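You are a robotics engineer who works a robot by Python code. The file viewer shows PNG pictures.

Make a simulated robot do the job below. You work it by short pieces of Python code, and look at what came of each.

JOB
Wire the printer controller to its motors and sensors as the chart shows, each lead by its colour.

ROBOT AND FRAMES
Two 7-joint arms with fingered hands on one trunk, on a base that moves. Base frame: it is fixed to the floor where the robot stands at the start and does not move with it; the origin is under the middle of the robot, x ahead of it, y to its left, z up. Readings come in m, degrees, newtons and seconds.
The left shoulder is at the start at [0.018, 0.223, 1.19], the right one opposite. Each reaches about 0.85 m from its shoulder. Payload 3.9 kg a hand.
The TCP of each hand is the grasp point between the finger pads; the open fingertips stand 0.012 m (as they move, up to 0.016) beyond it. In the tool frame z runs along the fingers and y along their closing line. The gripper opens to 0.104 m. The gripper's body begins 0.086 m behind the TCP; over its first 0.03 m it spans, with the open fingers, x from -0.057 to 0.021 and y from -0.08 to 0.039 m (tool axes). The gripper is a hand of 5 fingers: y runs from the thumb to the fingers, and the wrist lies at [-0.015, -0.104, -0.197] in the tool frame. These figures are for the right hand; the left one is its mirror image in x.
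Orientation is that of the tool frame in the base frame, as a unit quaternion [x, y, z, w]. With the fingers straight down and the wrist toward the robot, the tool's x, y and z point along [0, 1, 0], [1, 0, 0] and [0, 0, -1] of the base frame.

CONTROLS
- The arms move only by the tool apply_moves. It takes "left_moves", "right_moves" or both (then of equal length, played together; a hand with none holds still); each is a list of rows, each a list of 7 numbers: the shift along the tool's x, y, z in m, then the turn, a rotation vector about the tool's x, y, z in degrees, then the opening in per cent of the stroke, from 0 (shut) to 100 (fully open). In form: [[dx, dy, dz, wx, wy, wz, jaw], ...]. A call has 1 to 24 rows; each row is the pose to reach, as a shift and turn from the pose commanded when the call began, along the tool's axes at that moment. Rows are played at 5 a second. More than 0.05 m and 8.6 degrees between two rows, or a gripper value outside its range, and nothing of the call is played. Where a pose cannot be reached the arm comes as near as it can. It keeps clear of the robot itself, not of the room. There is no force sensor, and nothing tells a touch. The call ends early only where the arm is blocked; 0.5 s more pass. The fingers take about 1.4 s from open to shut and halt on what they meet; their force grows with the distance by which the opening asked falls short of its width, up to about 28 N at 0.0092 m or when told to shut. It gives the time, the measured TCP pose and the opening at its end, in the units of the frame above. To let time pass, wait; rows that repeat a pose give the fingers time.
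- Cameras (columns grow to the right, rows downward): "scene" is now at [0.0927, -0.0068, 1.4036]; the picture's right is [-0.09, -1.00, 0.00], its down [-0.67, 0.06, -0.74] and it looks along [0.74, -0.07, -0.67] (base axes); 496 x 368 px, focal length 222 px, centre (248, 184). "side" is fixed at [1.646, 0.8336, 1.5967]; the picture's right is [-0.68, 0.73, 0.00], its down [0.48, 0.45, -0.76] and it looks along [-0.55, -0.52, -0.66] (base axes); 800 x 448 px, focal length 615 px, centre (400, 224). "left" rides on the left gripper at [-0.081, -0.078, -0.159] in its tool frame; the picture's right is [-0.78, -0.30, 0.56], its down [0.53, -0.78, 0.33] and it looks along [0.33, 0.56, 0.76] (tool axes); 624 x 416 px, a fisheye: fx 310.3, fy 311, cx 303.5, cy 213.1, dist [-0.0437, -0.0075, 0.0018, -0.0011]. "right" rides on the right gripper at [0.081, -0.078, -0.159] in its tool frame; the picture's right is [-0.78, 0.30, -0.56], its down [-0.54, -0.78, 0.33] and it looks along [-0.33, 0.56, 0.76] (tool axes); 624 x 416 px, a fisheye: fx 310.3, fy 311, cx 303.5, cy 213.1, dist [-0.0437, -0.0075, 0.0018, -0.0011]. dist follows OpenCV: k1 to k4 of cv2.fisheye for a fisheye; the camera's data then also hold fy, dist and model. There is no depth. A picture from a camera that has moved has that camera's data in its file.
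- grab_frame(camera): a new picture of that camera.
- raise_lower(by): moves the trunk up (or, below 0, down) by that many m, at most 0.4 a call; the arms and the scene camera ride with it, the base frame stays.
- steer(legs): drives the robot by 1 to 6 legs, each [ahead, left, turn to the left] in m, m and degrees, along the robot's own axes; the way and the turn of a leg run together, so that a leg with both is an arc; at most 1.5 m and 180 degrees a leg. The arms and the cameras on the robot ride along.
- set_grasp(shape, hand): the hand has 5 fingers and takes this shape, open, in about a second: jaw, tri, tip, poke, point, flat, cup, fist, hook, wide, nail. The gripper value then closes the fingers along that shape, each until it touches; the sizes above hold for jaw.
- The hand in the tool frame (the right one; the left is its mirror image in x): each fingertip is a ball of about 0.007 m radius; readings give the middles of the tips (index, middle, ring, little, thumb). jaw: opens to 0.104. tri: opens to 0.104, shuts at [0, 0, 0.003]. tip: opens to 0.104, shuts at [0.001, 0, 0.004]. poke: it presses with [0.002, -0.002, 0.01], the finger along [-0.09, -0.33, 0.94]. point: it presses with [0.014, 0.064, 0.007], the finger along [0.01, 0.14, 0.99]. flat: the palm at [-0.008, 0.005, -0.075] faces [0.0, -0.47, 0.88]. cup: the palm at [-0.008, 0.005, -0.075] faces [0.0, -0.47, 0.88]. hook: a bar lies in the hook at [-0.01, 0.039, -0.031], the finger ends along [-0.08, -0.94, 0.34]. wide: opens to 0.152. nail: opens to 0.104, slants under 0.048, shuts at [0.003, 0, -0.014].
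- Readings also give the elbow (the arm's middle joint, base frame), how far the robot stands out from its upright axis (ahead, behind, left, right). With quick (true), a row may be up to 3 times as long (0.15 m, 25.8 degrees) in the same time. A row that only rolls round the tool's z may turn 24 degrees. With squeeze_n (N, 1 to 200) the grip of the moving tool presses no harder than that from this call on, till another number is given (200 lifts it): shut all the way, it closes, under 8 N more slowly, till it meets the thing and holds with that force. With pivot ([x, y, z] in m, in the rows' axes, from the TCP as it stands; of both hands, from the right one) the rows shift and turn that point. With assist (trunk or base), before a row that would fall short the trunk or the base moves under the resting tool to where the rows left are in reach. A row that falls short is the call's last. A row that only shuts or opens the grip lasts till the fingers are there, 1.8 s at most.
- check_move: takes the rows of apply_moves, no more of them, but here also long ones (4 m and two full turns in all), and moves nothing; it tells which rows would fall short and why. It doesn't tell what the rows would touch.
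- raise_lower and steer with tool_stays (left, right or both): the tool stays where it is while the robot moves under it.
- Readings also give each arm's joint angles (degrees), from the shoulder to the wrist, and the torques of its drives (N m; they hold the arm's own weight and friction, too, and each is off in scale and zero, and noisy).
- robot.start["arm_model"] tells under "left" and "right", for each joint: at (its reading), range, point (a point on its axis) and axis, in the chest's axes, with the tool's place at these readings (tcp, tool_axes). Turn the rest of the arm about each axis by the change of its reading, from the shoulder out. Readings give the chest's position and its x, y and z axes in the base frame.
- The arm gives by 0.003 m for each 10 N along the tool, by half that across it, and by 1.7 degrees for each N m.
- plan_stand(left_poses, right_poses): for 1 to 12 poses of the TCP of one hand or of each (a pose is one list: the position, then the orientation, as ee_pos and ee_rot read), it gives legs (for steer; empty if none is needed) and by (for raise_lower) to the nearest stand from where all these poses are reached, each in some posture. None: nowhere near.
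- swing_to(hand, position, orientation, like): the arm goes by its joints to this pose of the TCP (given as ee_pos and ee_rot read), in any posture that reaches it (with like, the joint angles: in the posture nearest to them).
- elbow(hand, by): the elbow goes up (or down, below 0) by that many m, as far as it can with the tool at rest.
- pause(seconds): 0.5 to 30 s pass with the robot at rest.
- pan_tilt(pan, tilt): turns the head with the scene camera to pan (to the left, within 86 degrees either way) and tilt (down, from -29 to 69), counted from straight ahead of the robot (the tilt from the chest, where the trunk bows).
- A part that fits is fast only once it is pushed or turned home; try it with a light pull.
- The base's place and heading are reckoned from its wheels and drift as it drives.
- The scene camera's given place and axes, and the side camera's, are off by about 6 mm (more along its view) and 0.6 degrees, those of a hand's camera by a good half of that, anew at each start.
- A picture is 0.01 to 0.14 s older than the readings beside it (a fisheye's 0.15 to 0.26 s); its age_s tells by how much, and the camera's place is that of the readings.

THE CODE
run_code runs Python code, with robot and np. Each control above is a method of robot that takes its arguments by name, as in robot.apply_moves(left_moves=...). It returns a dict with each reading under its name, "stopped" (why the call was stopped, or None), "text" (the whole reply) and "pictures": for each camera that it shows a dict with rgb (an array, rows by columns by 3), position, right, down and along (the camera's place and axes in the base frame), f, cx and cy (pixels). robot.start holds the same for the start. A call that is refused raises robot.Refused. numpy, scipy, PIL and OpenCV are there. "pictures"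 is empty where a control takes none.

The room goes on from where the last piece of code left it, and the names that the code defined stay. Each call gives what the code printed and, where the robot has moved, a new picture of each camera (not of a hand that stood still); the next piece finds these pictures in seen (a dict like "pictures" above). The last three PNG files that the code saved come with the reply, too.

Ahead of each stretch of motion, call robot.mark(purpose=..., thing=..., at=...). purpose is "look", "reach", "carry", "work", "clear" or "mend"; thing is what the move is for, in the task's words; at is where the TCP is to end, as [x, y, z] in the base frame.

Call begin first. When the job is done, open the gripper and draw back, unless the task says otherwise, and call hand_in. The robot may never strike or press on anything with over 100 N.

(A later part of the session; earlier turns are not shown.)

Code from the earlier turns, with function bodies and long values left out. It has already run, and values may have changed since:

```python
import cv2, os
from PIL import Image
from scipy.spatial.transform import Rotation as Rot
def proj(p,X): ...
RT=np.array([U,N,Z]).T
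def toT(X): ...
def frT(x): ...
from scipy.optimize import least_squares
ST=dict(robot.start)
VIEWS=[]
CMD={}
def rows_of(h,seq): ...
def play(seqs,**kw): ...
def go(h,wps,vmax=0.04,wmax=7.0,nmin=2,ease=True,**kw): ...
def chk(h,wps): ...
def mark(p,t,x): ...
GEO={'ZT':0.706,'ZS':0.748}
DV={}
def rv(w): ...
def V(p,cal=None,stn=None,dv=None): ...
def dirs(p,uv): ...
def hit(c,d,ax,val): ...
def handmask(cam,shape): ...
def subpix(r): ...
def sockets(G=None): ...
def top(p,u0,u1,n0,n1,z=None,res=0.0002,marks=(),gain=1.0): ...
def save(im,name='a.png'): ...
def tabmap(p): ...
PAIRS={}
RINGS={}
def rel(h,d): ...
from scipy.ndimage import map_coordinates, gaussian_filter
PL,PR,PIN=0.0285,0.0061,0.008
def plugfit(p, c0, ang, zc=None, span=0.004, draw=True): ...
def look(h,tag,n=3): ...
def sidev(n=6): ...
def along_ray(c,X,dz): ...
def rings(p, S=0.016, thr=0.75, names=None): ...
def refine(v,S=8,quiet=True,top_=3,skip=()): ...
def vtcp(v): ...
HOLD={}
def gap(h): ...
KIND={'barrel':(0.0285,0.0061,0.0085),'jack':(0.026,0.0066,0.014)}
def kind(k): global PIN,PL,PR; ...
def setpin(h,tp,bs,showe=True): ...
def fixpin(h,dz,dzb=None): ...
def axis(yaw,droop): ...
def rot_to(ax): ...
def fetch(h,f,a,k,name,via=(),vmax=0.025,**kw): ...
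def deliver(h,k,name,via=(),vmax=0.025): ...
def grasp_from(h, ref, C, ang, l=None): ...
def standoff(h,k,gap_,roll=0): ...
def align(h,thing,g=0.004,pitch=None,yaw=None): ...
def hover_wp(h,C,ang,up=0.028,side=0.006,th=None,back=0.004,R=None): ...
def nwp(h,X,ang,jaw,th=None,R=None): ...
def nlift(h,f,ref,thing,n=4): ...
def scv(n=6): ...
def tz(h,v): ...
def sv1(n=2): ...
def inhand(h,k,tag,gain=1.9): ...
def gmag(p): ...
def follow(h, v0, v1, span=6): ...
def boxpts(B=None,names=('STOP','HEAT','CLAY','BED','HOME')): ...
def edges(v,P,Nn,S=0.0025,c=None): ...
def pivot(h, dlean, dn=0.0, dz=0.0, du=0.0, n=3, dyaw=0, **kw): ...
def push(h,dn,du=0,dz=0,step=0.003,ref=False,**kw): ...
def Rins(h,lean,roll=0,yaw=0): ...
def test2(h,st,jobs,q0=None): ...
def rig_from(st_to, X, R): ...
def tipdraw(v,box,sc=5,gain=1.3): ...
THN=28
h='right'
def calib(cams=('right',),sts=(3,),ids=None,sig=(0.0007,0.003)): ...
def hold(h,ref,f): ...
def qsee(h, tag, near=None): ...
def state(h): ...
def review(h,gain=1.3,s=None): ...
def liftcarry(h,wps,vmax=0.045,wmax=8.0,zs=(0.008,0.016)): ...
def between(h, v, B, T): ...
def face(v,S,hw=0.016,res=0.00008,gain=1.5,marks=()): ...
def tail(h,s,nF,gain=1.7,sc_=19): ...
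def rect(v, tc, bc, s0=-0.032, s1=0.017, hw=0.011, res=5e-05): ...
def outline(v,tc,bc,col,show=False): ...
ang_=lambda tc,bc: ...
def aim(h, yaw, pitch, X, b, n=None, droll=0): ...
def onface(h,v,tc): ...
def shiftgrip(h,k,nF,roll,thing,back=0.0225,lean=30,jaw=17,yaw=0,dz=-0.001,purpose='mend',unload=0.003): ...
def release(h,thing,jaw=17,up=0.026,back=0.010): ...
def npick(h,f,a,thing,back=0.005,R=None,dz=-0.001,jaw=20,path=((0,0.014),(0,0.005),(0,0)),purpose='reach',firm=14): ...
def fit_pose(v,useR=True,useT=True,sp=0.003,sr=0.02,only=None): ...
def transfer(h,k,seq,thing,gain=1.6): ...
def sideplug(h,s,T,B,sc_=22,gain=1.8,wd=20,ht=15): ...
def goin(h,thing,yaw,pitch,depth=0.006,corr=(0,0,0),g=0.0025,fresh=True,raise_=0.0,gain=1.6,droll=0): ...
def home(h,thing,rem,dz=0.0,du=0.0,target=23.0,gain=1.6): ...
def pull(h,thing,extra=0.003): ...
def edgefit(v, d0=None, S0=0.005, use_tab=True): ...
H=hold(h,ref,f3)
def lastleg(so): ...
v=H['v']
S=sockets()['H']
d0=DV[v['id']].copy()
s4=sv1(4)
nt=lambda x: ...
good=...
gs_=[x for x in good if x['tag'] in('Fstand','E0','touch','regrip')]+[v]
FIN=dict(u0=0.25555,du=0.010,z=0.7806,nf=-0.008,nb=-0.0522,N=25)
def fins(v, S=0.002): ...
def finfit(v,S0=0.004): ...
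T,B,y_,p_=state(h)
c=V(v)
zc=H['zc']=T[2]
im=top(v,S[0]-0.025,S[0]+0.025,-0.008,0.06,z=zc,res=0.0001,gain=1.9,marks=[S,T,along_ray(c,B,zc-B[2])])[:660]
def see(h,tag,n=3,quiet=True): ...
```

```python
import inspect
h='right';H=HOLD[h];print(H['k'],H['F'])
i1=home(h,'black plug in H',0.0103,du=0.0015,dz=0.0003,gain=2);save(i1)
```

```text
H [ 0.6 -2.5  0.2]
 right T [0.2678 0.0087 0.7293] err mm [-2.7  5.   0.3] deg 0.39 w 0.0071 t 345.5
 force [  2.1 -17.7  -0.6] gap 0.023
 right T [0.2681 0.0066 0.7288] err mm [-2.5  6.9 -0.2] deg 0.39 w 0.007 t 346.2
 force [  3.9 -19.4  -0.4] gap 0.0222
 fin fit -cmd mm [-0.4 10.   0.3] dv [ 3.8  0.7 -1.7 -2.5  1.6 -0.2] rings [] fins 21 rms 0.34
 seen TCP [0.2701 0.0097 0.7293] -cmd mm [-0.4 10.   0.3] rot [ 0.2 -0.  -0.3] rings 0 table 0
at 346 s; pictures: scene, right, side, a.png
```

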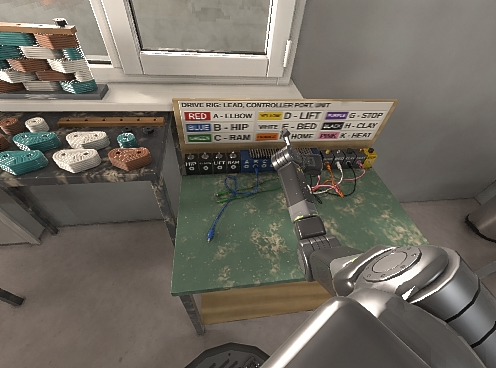

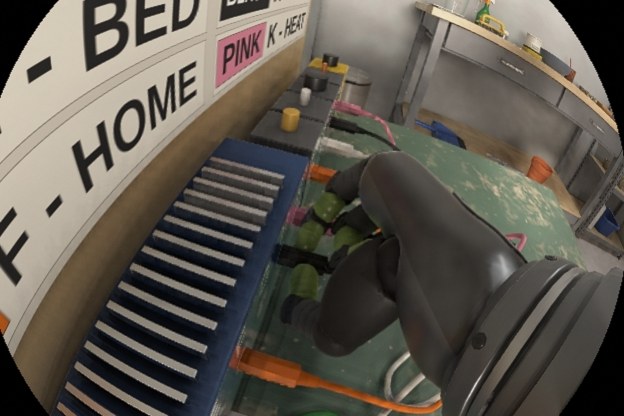

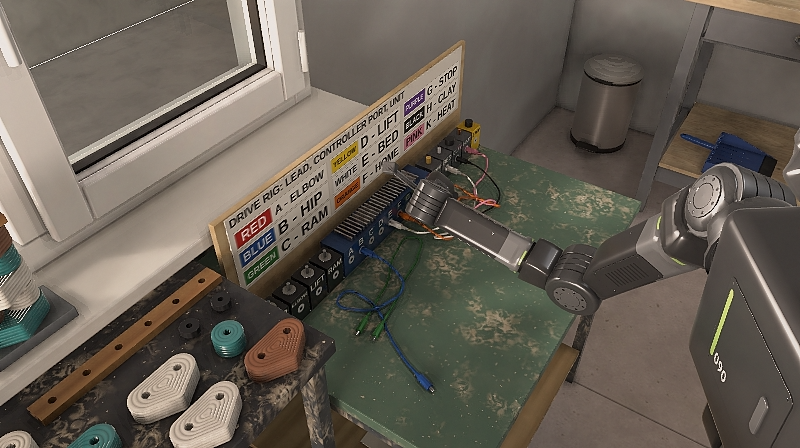

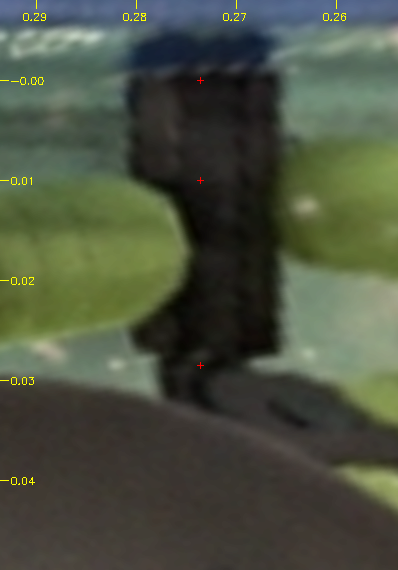

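```python
i2=pull(h,'black plug in H');save(np.hstack([i1,i2]))
```

```text
right T [0.2694 0.0083 0.7283] err mm [-1.2 -3.2 -0.7] deg 0.4 w 0.0064 t 347.2
 pull force [5.9 7.1 2. ] gap 0.0204
 fin fit -cmd mm [-0.1 -2.2  0.3] dv [ 1.3  1.4 -1.6 -2.6  2.2 -1.2] rings [] fins 21 rms 0.21
 seen TCP [0.2705 0.0093 0.7294] -cmd mm [-0.1 -2.2  0.3] rot [0.1 0.1 0.2] rings 0 table 0
at 347 s; pictures: scene, side, a.png
```

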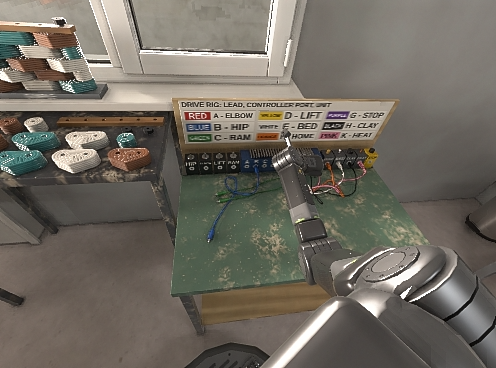

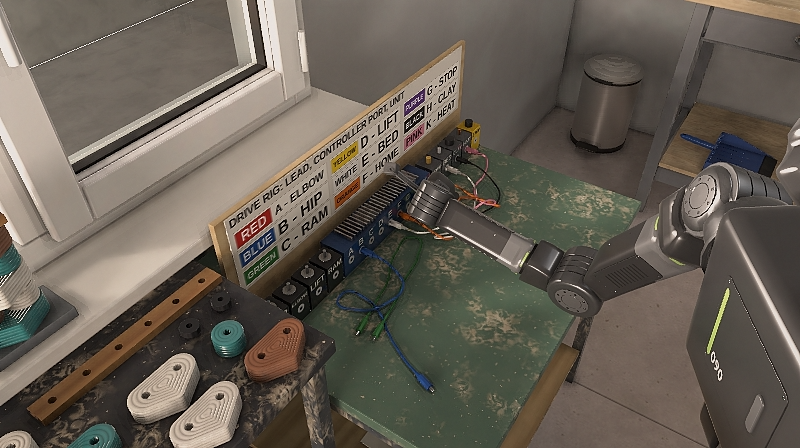

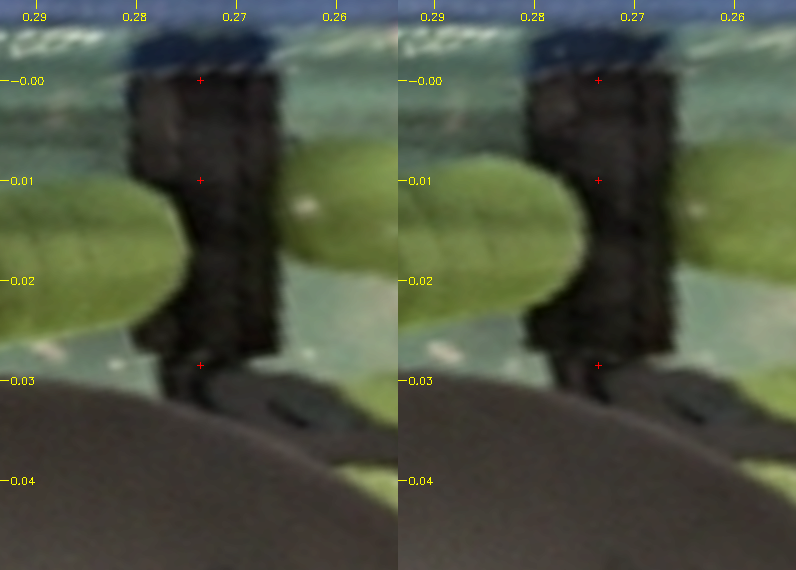

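```python
s=sidev(6);sc=scv(6)
kind('barrel');print(KIND,PL,PR,PIN)
save(top(s,0.33,0.77,-0.02,0.33,res=0.0005,gain=1.4),'a.png')
save(top(sc,0.33,0.77,-0.02,0.33,res=0.0005,gain=1.4),'b.png')
f1=plugfit(s,(0.652,0.258),74);save(f1[2],'c.png')
```

```text
{'barrel': (0.0285, 0.0061, 0.0085), 'jack': (0.0285, 0.0061, 0.0135)} 0.0285 0.0061 0.0085
 plug [0.6529 0.2604 0.7048] pin 73.4 score 0.55
at 347 s; pictures: a.png, b.png, c.png
```

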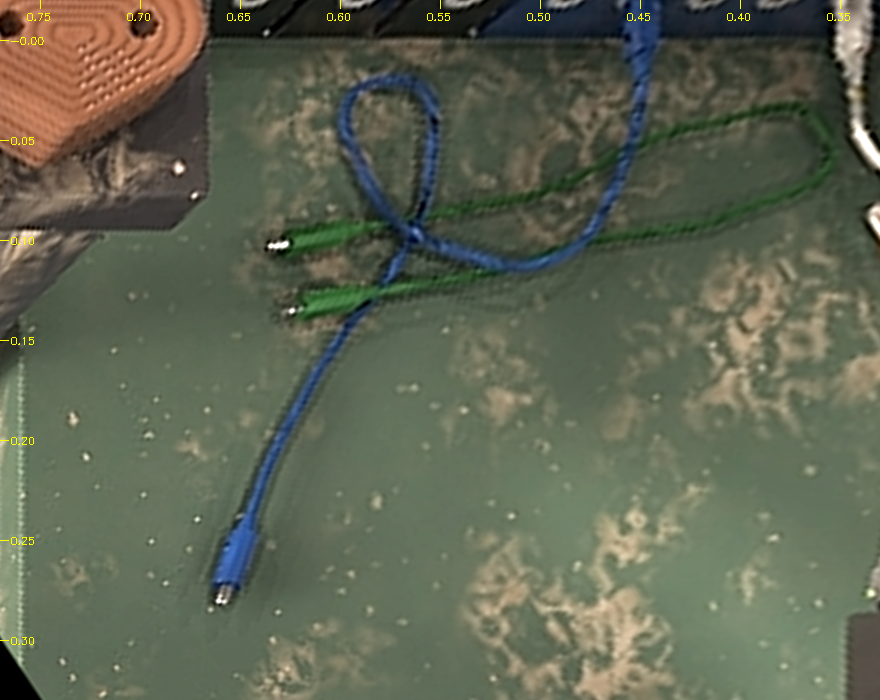

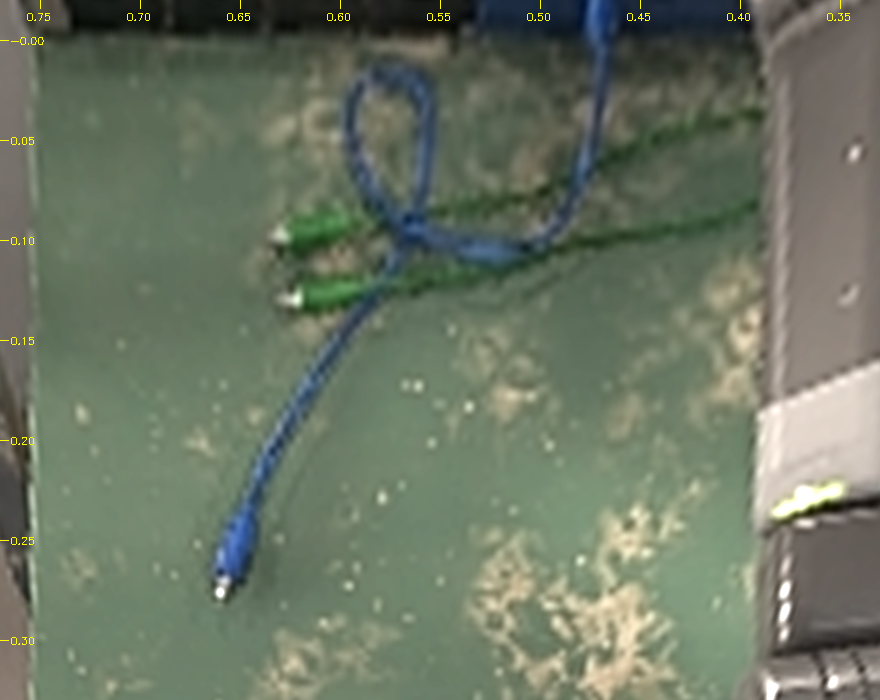

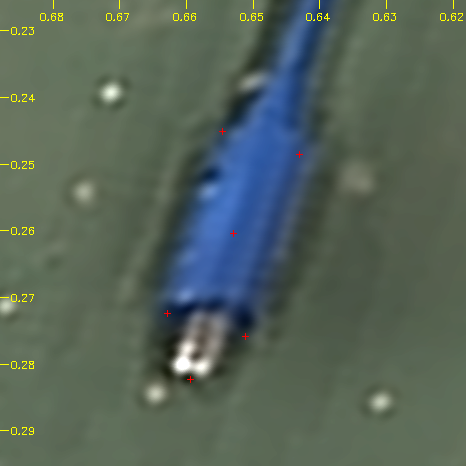

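```python
h='right';C=f1[0];ang=f1[1]
hw=hover_wp(h,C,ang,side=0.003)
w0=(rel(h,[0,0.010,0.026]),CMD[h][1],19)
vias=[nwp(h,(0.30,0.07,0.81),-75,20),nwp(h,(0.48,0.15,0.81),-10,20),nwp(h,(0.62,0.23,0.775),55,20)]
chk(h,[w0]+vias+[(hw[0],hw[1],20)])
print(ST['right_joint angles'],[j['range'] for j in robot.start['arm_model']['right']['joints']] if 'joints' in robot.start['arm_model']['right'] else robot.start['arm_model']['right'])
print(V(s)['position'])
```

```text
every row is in reach
[26.2, 22.0, 22.1, 76.7, -39.8, -79.3, 101.8] {'at': [-5.26, 0.17, -8.51, 143.31, -5.85, -99.66, 5.28], 'range': [[-66.0, 170.0], [-23.0, 147.0], [-147.0, 147.0], [2.0, 144.0], [-164.0, 164.0], [-115.0, 115.0], [-172.0, 172.0]], 'point': [[0.0403, -0.1543, 0.0005], [0.0403, -0.2238, 0.0005], [0.0313, -0.224, -0.0974], [0.0299, -0.2216, -0.3276], [0.1087, -0.2105, -0.2689], [0.2448, -0.1919, -0.116], [0.2792, -0.1919, -0.1589]], 'axis': [[0.0, -1.0, -0.0006], [-0.9958, -0.0001, 0.0919], [-0.0919, -0.0023, -0.9958], [0.1476, -0.989, -0.0114], [0.6622, 0.0903, 0.7439], [0.072, -0.9958, 0.0568], [0.6242, 0.0005, -0.7812]], 'slides': [False, False, False, False, False, False, False], 'tcp': [0.3548, -0.1768, -0.3102], 'tool_axes': [[-0.0001, 1.0, 0.0006], [0.9996, 0.0001, 0.0284], [0.0284, 0.0006, -0.9996]]}
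[1.1791 0.5664 1.5893]
at 347 s; pictures: scene, side
```

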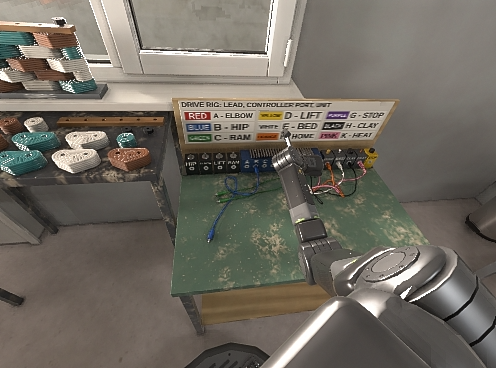

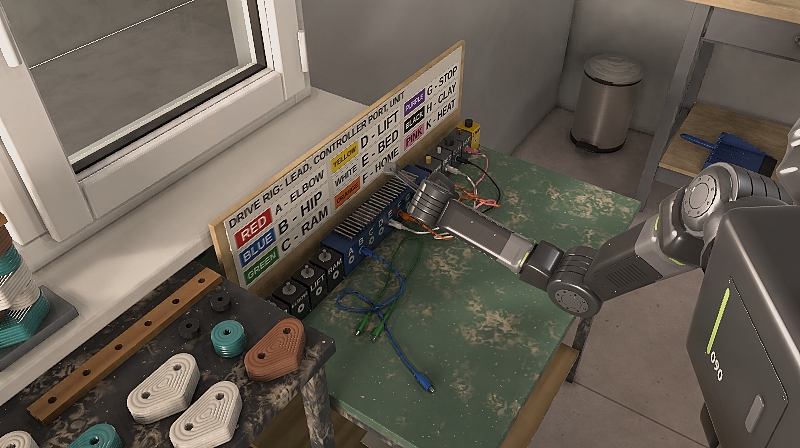

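```python
RH=Rins(h,THN,-40)
r=robot.check_move(right_moves=rows_of(h,[w0]+vias+[hw,nwp(h,(0.64,0.27,0.85),30,0),nwp(h,(0.64,0.24,0.86),0,0,R=Rins(h,THN,-15,45)),nwp(h,(0.70,0.13,0.76),0,0,R=RH),nwp(h,(0.714,0.015,0.739),0,0,R=RH)]));print(r['text'][:600])
w0=release(h,'black plug in H')
mark('reach','free blue plug',hw[0])
go(h,[w0]+vias+[(hw[0],hw[1],20)],vmax=0.042,wmax=7.8)
a=see(h,'blue3hover',2);f2=plugfit(a,C[:2],ang);save(f2[2]);print(ST['right_joint angles'])
```

```text
every row is in reach
right fingertips at the last pose, as now bent (base frame): [[1.275, 0.212, 0.733], [1.257, 0.241, 0.768], [1.256, 0.26, 0.768], [1.256, 0.273, 0.768], [1.289, 0.217, 0.749]]
 right T [0.2708 0.0088 0.7298] err mm [ 0.2 -0.7  0.8] deg 0.38 w 0.0105 t 347.9
 right T [0.6507 0.2605 0.7206] err mm [0.8 0.3 1. ] deg 0.13 w 0.0201 t 354.0
 seen TCP [0.6522 0.2599 0.7209] -cmd mm [ 2.3 -0.3  1.3] rot [ 0.1 -0.1  0.2] rings 1 table 81
 plug [0.6534 0.2597 0.7048] pin 71.6 score 0.46
[19.9, 30.1, -5.2, 96.0, 73.0, -86.1, -21.6]
at 354 s; pictures: scene, right, side, a.png
```

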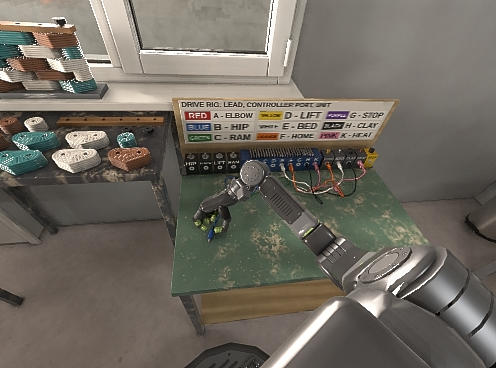

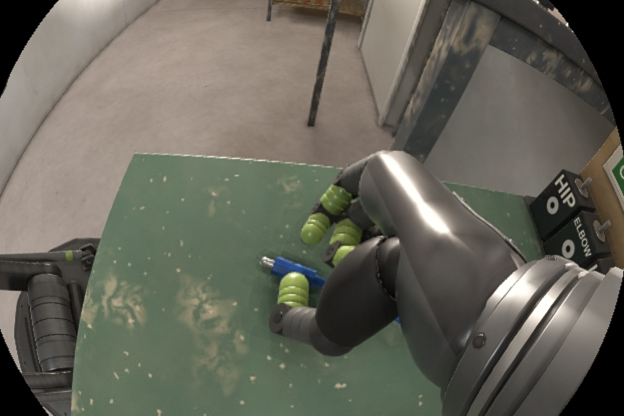

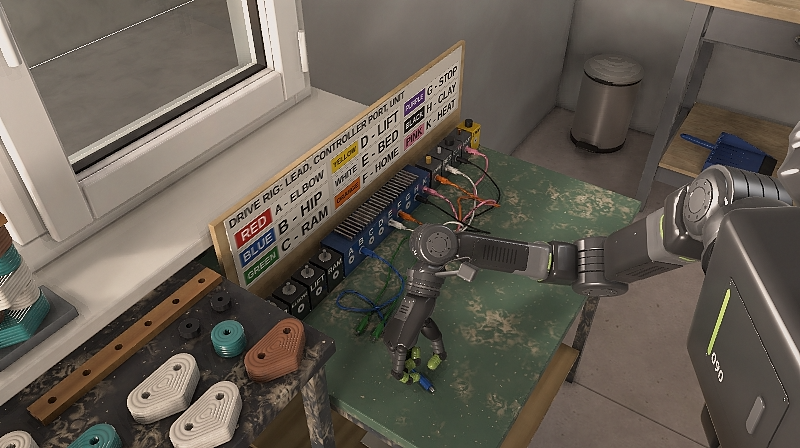

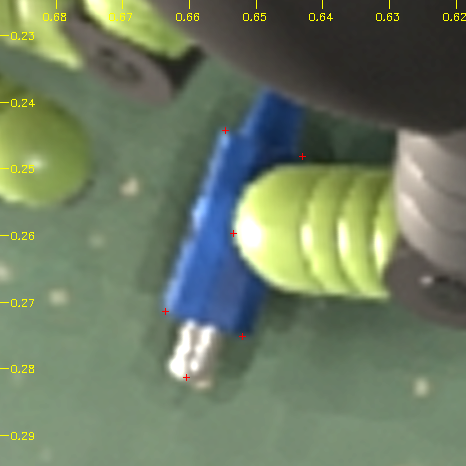

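```python
f2=(f2[0],72.5,f2[2])
ref=npick(h,f2,a,'free blue plug',dz=-0.0012,jaw=20)
f3=plugfit(ref,f2[0][:2],f2[1]);save(f3[2])
s=sv1(2);f3s=plugfit(s,f3[0][:2],f3[1]);save(f3s[2],'b.png')
```

```text
right T [0.6529 0.2587 0.6937] err mm [0.9 0.1 3.1] deg 0.43 w 0.021 t 355.1
 table force [ 0.3  0.7 -5.7]
 right T [0.6532 0.2581 0.6934] err mm [ 1.2 -0.5  2.8] deg 0.48 w 0.0117 t 355.9
 gap 0.0252
 right T [0.6526 0.2578 0.6928] err mm [ 0.6 -0.8  2.2] deg 0.33 w 0.009 t 356.6
 gap 0.0217 [-1.6  1.6 -2.6]
 seen TCP [0.6549 0.2581 0.6926] -cmd mm [ 2.9 -0.5  2. ] rot [-0.1 -0.2  0.2] rings 2 table 99
 tips z [ 9.2 10.1] gap 0.0217 [0.005, 0.0103, -0.0147] [0.0041, -0.0113, -0.0164]
 plug [0.6536 0.2593 0.7048] pin 73.3 score 0.66
 plug [0.6529 0.2571 0.7048] pin 73.5 score 0.47
at 357 s; pictures: scene, right, side, a.png, b.png
```

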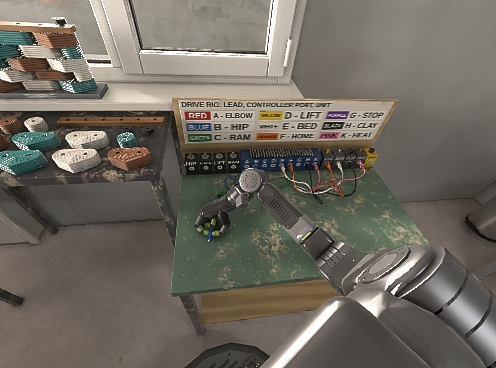

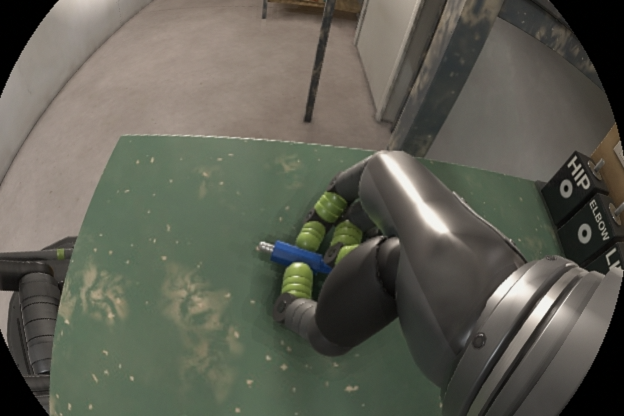

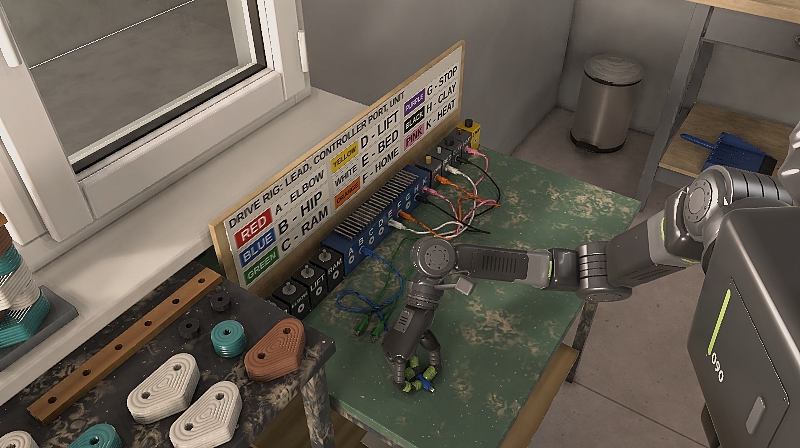

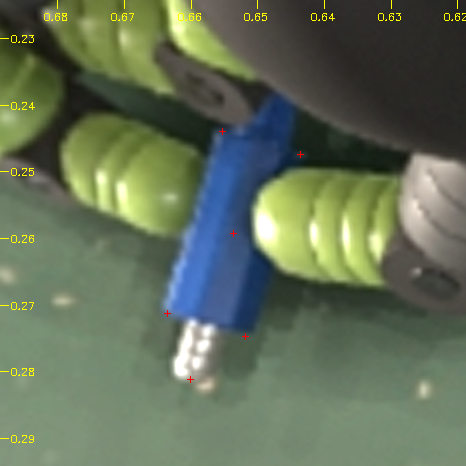

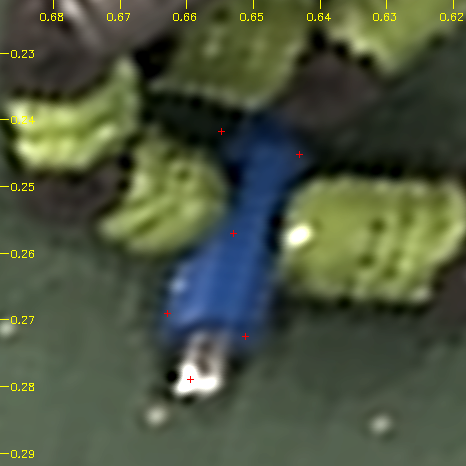

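```python
H=hold(h,ref,f3);H['k']='HIP'
so=standoff(h,'HIP',0.008,-40)
mid=(so[0]+RT@np.array([-0.036,0.082,0.020]),so[1],0)
via=[nwp(h,(0.645,0.275,0.80),55,0),nwp(h,(0.635,0.28,0.875),5,0),nwp(h,(0.65,0.235,0.85),0,0,R=Rins(h,THN,-15,42)),nwp(h,(0.668,0.16,0.785),0,0,R=Rins(h,THN,-34,10))]
seq=liftcarry(h,via+[mid],vmax=0.038)
r=robot.check_move(right_moves=rows_of(h,seq[::-1][::2][::-1]+[so]));print(r['text'][:300],len(seq))
assert 'every row' in r['text']
mark('carry','blue plug to HIP',so[0]);r=play({h:seq});s=sidev(3);v=see(h,'HIPmid',2,quiet=False);H['v']=v;T,B,y_,p_=state(h);print(gap(h),T,B,y_,p_)
save(np.hstack([np.clip(rect(x,H['tipc'],H['basec'],s0=-0.04,s1=0.019,hw=0.016,res=0.00007)*g_,0,255).astype(np.uint8) for x,g_ in((H['ref'],1.0),(v,1.3))]),'b.png')
save(sideplug(h,s,T,B),'a.png')
```

```text
in tool [ 0.0064 -0.0016 -0.0105] [ 0.8834 -0.0109  0.4685]
 grip 18.3 mm behind the front
right hand would fall short: row 6, 7 (row 6: joint 4 at its end (1 is at the shoulder); short by 0.002 m and 3.0 degrees; another posture of the arm reaches the last pose; with assist the robot looks for a place from which the rows are in reach)
right fingertips at the last pose, as now bent (base  26
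Traceback (most recent call last):
  File "code187", line 7, in <module>
    assert 'every row' in r['text']
           ^^^^^^^^^^^^^^^^^^^^^^^^
AssertionError
at 357 s; pictures: scene, side
```

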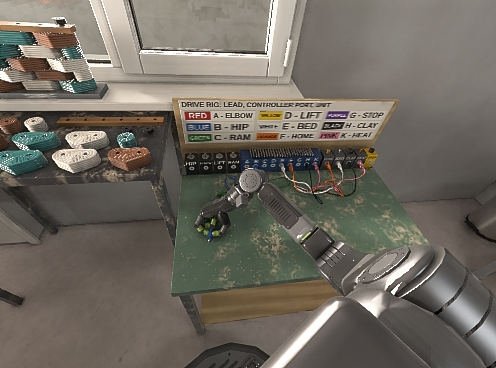

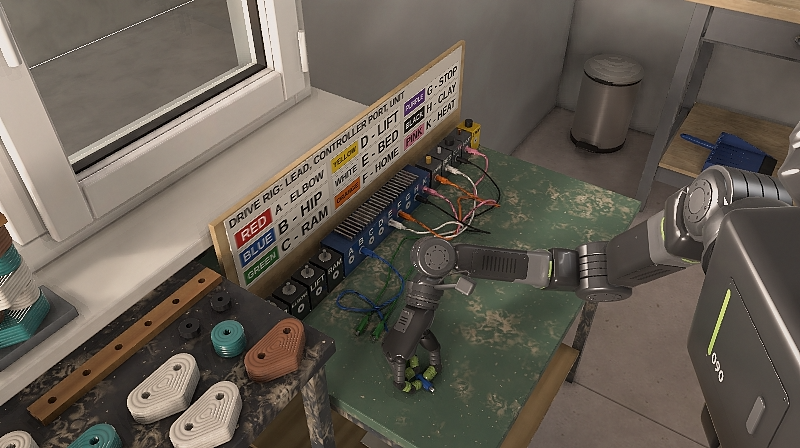

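```python
via=[nwp(h,(0.652,0.258,0.80),55,0),nwp(h,(0.655,0.24,0.875),5,0),nwp(h,(0.66,0.205,0.85),0,0,R=Rins(h,THN,-15,42)),nwp(h,(0.67,0.15,0.785),0,0,R=Rins(h,THN,-34,10))]
seq=liftcarry(h,via+[mid],vmax=0.038)
r=robot.check_move(right_moves=rows_of(h,seq[::-1][::2][::-1]+[so]));print(r['text'][:300],len(seq))
assert 'every row' in r['text']
# clearance of wrist / camera from the neighbour table edge (u>=0.775,n<=0.185,z<=0.9)
for p_,R_,_ in seq[::3]: print(toT(p_).round(3),toT(p_+R_@[-0.015,-0.104,-0.197]).round(3),toT(p_+R_@[0.081,-0.078,-0.159]).round(3))
mark('carry','blue plug to HIP',so[0]);r=play({h:seq});s=sidev(3);v=see(h,'HIPmid',2,quiet=False);H['v']=v;T,B,y_,p_=state(h);print(gap(h),T,B,y_,p_)
save(np.hstack([np.clip(rect(x,H['tipc'],H['basec'],s0=-0.04,s1=0.019,hw=0.016,res=0.00007)*g_,0,255).astype(np.uint8) for x,g_ in((H['ref'],1.0),(v,1.3))]),'b.png')
save(sideplug(h,s,T,B),'a.png')
```

```text
every row is in reach
right fingertips at the last pose, as now bent (base frame): [[1.268, 0.23, 0.736], [1.256, 0.258, 0.765], [1.257, 0.276, 0.767], [1.256, 0.288, 0.768], [1.284, 0.234, 0.75]] 26
[0.652 0.259 0.699] [0.521 0.189 0.865] [0.577 0.279 0.877]
[0.653 0.261 0.751] [0.514 0.211 0.918] [0.582 0.292 0.929]
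[0.657 0.258 0.819] [0.509 0.27  0.987] [0.604 0.317 0.998]
[0.658 0.247 0.855] [0.529 0.317 1.023] [0.635 0.323 1.033]
[0.661 0.234 0.86 ] [0.561 0.346 1.025] [0.659 0.309 1.04 ]
[0.663 0.219 0.851] [0.596 0.358 1.012] [0.671 0.286 1.034]
[0.667 0.198 0.835] [0.634 0.346 0.999] [0.673 0.25  1.022]
[0.674 0.166 0.795] [0.65  0.299 0.972] [0.653 0.194 0.987]
[0.682 0.119 0.754] [0.657 0.228 0.947] [0.631 0.124 0.942]
 right T [0.6844 0.1123 0.7491] err mm [0.6 0.1 0.4] deg 0.22 w 0.0061 t 363.6
  dv [ 3.4  1.1  0.4 -1.7  1.2  1. ] tab [48, 30, 25] {'RAM': (0.97, [-0.0, 0.2]), 'LIFT': (0.98, [-0.1, 0.1]), 'ELBOW': (0.98, [-0.1, -0.0]), 'HIP': (0.97, [-0.1, -0.2])}
 seen TCP [0.6842 0.1143 0.7481] -cmd mm [ 0.5  2.1 -0.7] rot [-0.  -0.1  0. ] rings 4 table 103
0.0224 [0.6775 0.0908 0.7584] [0.6775 0.0993 0.7584] -0.03706285561410217 0.06842339212278381
at 364 s; pictures: scene, right, side, b.png, a.png
```

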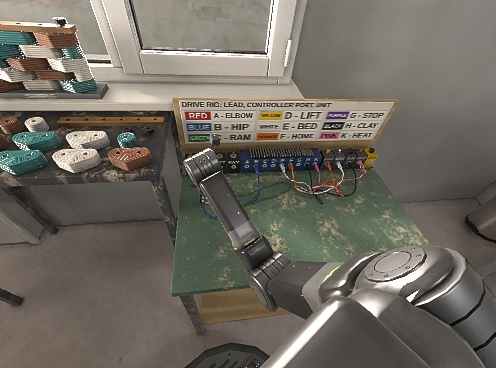

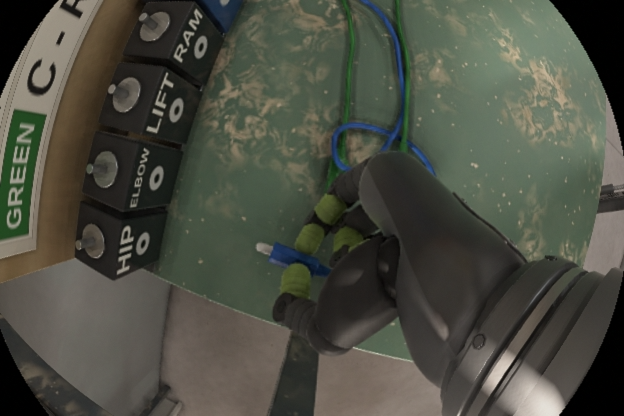

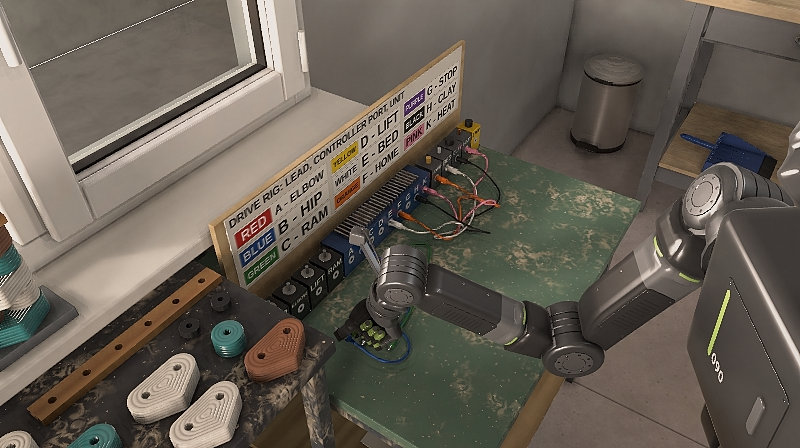

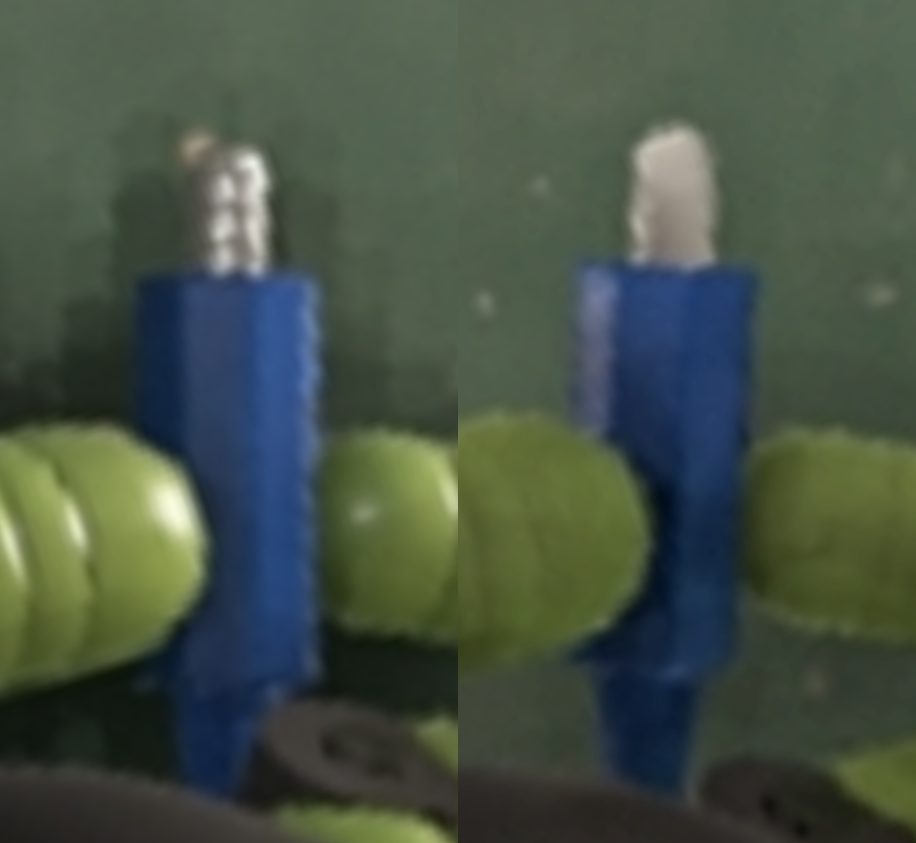

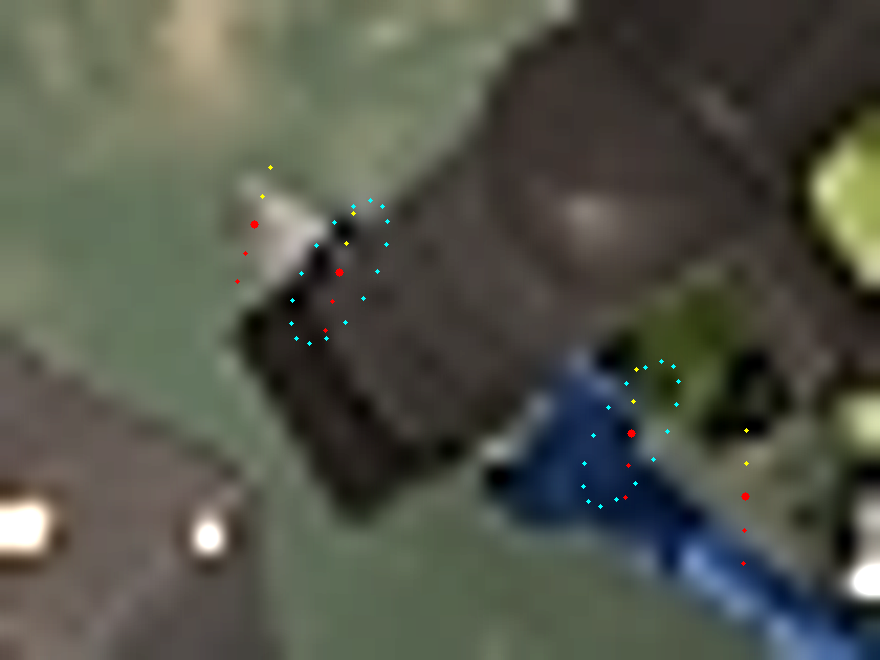

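```python
c=V(v);H['zc']=T[2];H['org']=(T[0]+0.025,T[1]-0.015)
im=top(v,T[0]-0.025,T[0]+0.025,T[1]-0.015,T[1]+0.055,z=T[2],res=0.0001,gain=1.8,marks=[T,B]);save(im,'a.png');print(c['position'])
```

```text
[0.6315 0.1198 0.9336]
at 364 s; pictures: a.png
```

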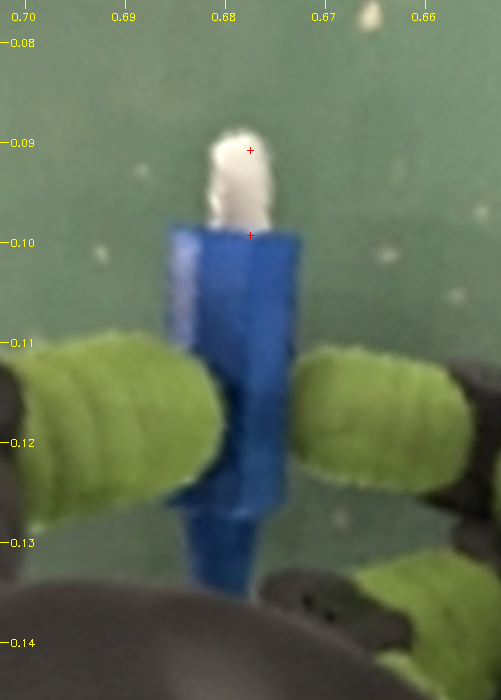

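```python
setpin(h,(241,134),(236,232),showe=False);fixpin(h,-1.2,-1.9);T,B,y_,p_=state(h);print(T,B,y_,p_,np.linalg.norm(T-B))
s=sidev(10);save(sideplug(h,s,T,B,gain=2.0),'a.png')
```

```text
tip-socket [-35.   89.   18.4]
[0.6788 0.089  0.7572] [0.6795 0.0988 0.7565] -4.0518618178749755 4.081989154736249 0.00983368475248038
at 364 s; pictures: a.png
```

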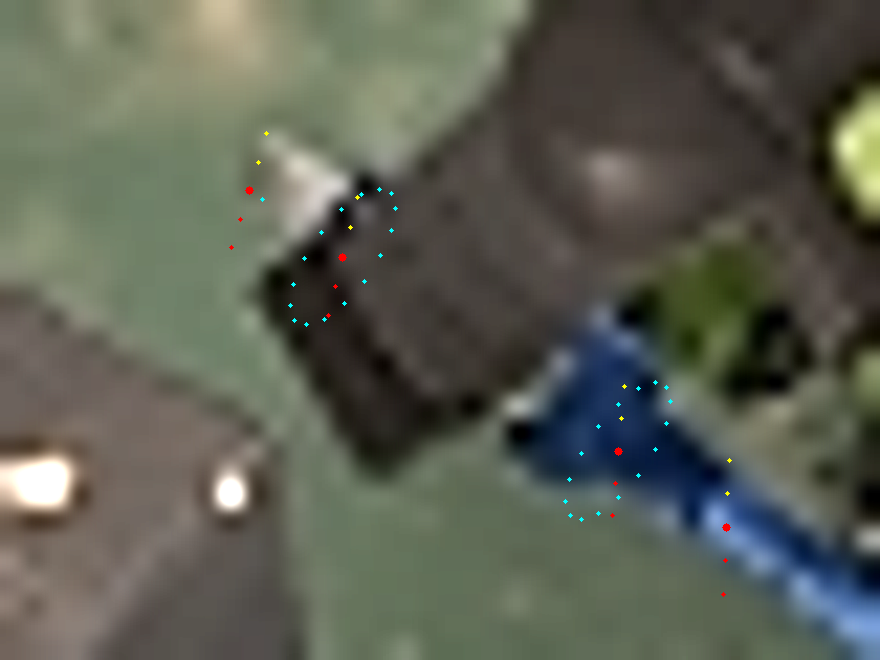

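```python
rg=rings(s,S=0.004,thr=0.6);print({k:(o[1],o[2].tolist()) for k,o in rg.items()})
SK=sockets();save(np.hstack([face(s,SK[k],hw=0.016,res=0.0001,gain=1.5) for k in('ELBOW','LIFT','RAM','A')]),'a.png')
save(np.hstack([face(v,SK[k],hw=0.016,res=0.0001,gain=1.9) for k in('HIP','ELBOW','LIFT','RAM')]),'b.png')
cs=V(s);tp=np.array(ST['right_fingertips']);p_,R_=vtcp(v)
q=proj(cs,T).round().astype(int);bx=(q[0]-14,q[1]-18,q[0]+50,q[1]+30);sc_=14
im=np.clip(np.array(Image.fromarray(s['rgb']).crop(bx).resize((64*sc_,48*sc_),Image.BICUBIC))*2.0,0,255).astype(np.uint8)
for t in tp:
    qq=(proj(cs,p_+R_@t)+.5-bx[:2])*sc_;cv2.circle(im,(int(qq[0]),int(qq[1])),int(0.007*615/1.05*sc_),(255,0,0),1)
save(im,'c.png')
```

```text
{'STOP': (0.77, [-0.1, 0.1]), 'HEAT': (0.62, [-0.1, -0.2]), 'BED': (0.62, [0.2, 0.2]), 'G': (0.91, [0.1, 0.1]), 'D': (0.87, [0.0, 0.1]), 'A': (0.82, [-0.0, 0.1]), 'RAM': (0.91, [-0.1, -0.0]), 'LIFT': (0.89, [-0.0, -0.0]), 'ELBOW': (0.9, [-0.1, -0.1])}
at 364 s; pictures: a.png, b.png, c.png
```

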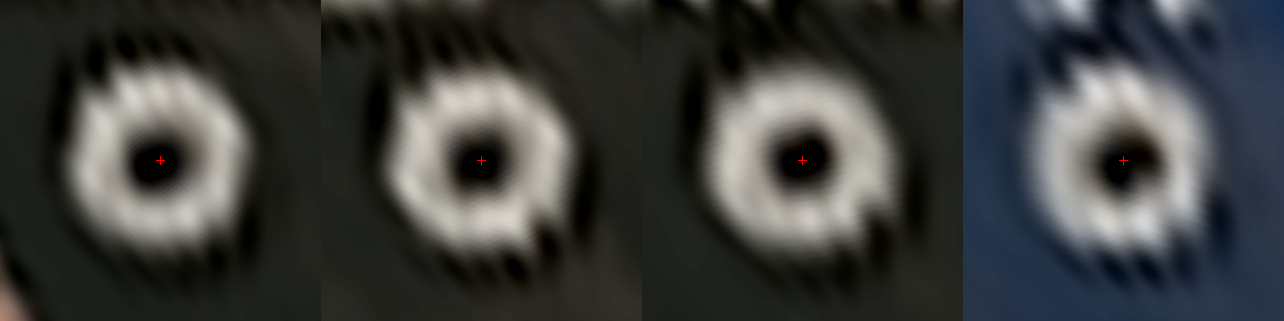

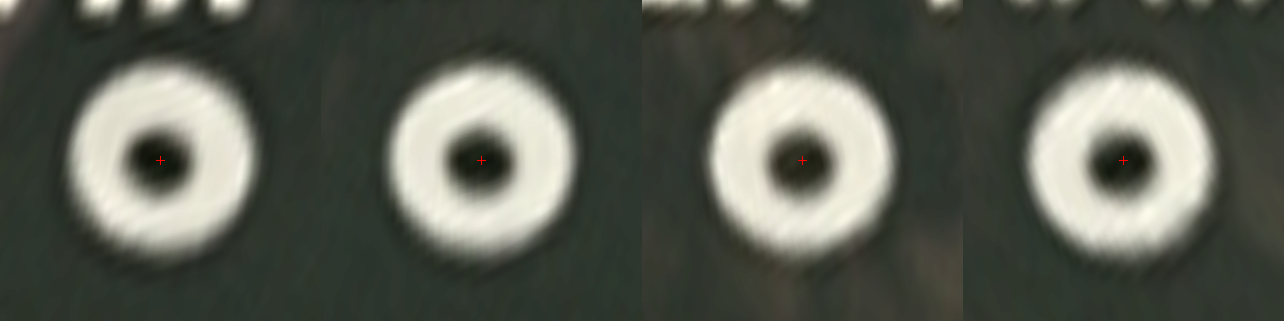

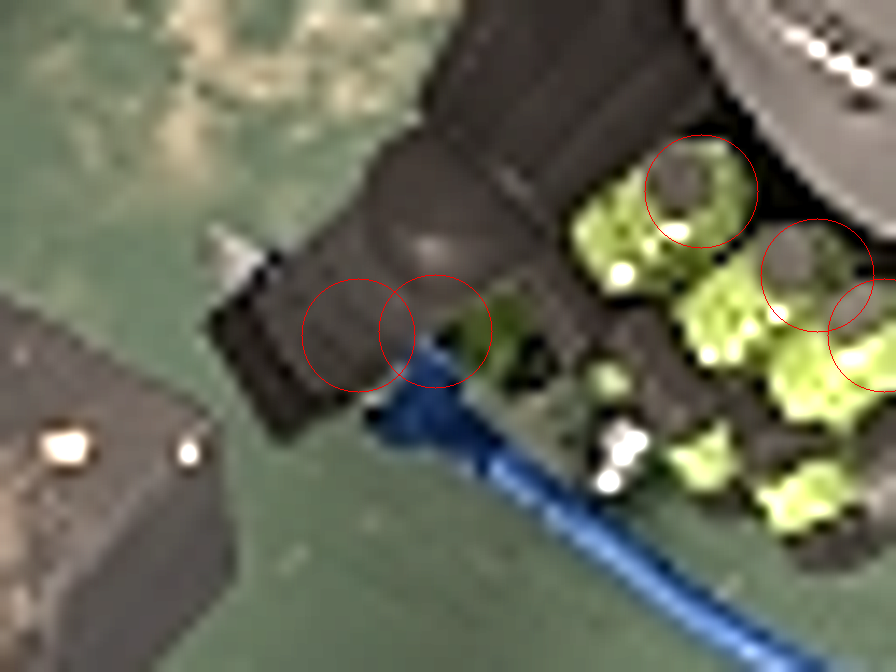

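```python
print(ref['st']['right_fingertips'],ST['right_fingertips'],sep='\n')
fixpin(h,0.9,0.2);T,B,y_,p_=state(h);print(T,B,y_,p_)
save(sideplug(h,s,T,B,gain=2.0),'a.png')
save(top(v,0.42,0.76,-0.01,0.22,res=0.0004,gain=1.8),'b.png')
```

```text
[[0.005, 0.0103, -0.0147], [-0.0077, -0.0024, -0.0522], [-0.0243, -0.0076, -0.0602], [-0.0349, -0.0085, -0.0656], [0.0041, -0.0113, -0.0164]]
[[0.0038, 0.0089, -0.0134], [-0.0081, -0.0021, -0.0591], [-0.0255, -0.0036, -0.0663], [-0.0371, -0.0066, -0.0705], [0.0035, -0.0133, -0.0162]]
 tip-socket [-35.6  89.4  20.5]
[0.6782 0.0894 0.7593] [0.6789 0.0991 0.7586] -4.065590343622175 4.1313547563275215
at 364 s; pictures: a.png, b.png
```

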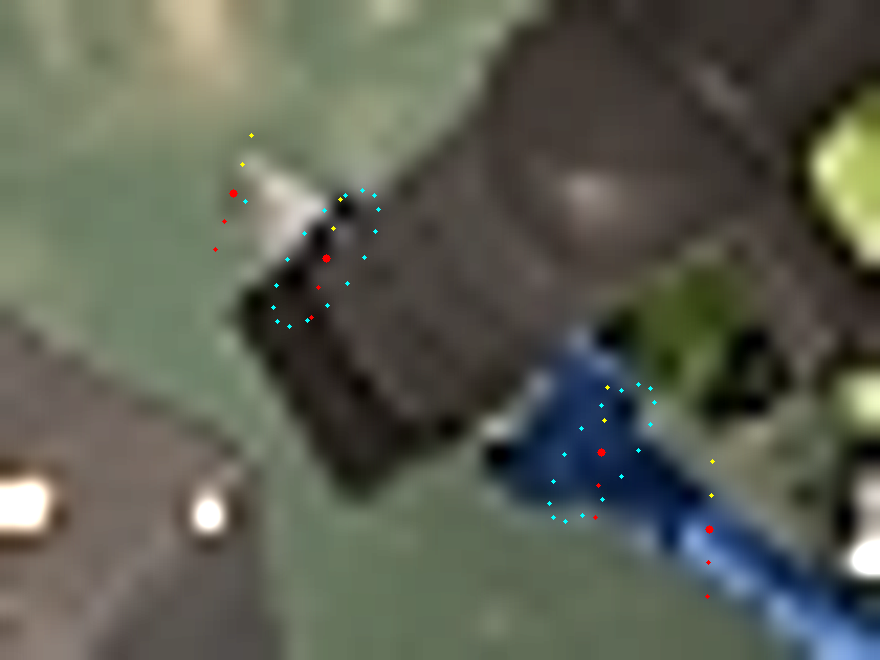

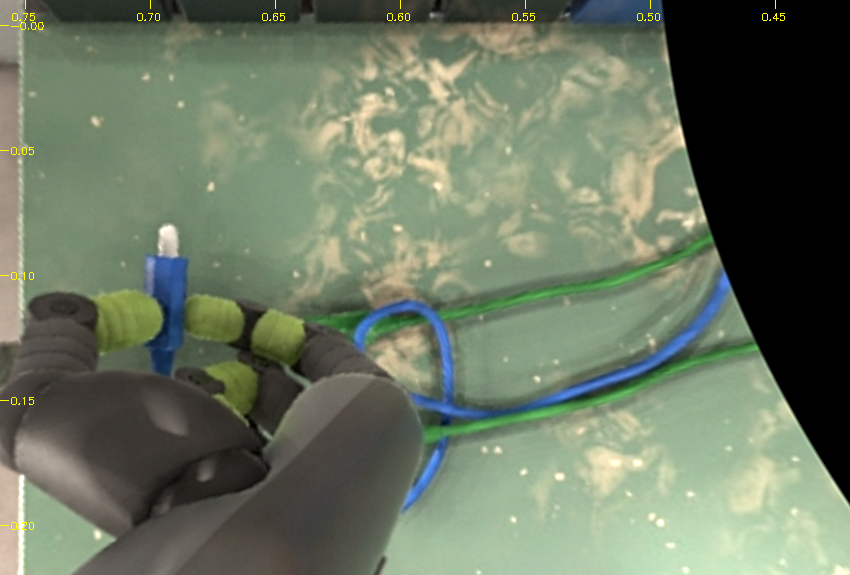

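```python
def tostand(h,thing,yaw,pitch,g=0.006,vias=(),vmax=0.03,gain=1.8,droll=0):
    H=HOLD[h];v0=H['v'];c=V(v0);S=sockets()[H['k']];T=c['position']+c['R']@H['tipc']
    Q=rv([0,np.radians(droll),0])@rot_to(axis(yaw,pitch)).T;p,_=vtcp(v0);b=v0['bias'];Re=RT@Q@RT.T@CMD[h][1];pe=frT(S+[0,g,0]+Q@(p-T)-b)
    mark('carry',thing,pe);go(h,list(vias)+[(pe+RT@np.array([0,0.016,0.002]),Re,0),(pe,Re,0)],vmax=vmax)
    v=see(h,H['k']+'stand',2,quiet=False);H['v']=v;T,B,y_,p_=state(h);c=V(v);H['e']=T-S;H['b']=B
    print(' gap',gap(h),ST[h+'_fingertips'][0],ST[h+'_fingertips'][4],'tip-socket',((T-S)*1000).round(1),'yaw,pitch',round(y_,1),round(p_,1),'cam',c['position'])
    zc=H['zc']=T[2];H['org']=(S[0]+0.025,-0.008)
    save(top(v,S[0]-0.025,S[0]+0.025,-0.008,0.06,z=zc,res=0.0001,gain=gain,marks=[S,T,along_ray(c,B,zc-B[2])])[:660],'a.png')
    save(face(v,S,gain=gain),'b.png')
tostand(h,'blue plug to HIP',-3.8,4.2)
```

```text
right T [0.7179 0.0293 0.7308] err mm [ 0.3 -0.6  0.7] deg 0.07 w 0.0062 t 365.3
  dv [ 4.5  1.8  1.5 -0.  -1.2 -2.2] tab [58, 38, 22] {'ELBOW': (0.93, [-0.1, -0.1])}
 seen TCP [0.7177 0.034  0.7306] -cmd mm [0.1 4.1 0.5] rot [-0.1 -0.   0.2] rings 1 table 118
 gap 0.0221 [0.0024, 0.0092, -0.013] [0.004, -0.0127, -0.0154] tip-socket [-0.3  8.   1.3] yaw,pitch -0.1 0.1 cam [0.6656 0.0226 0.9161]
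at 365 s; pictures: scene, right, side, a.png, b.png
```

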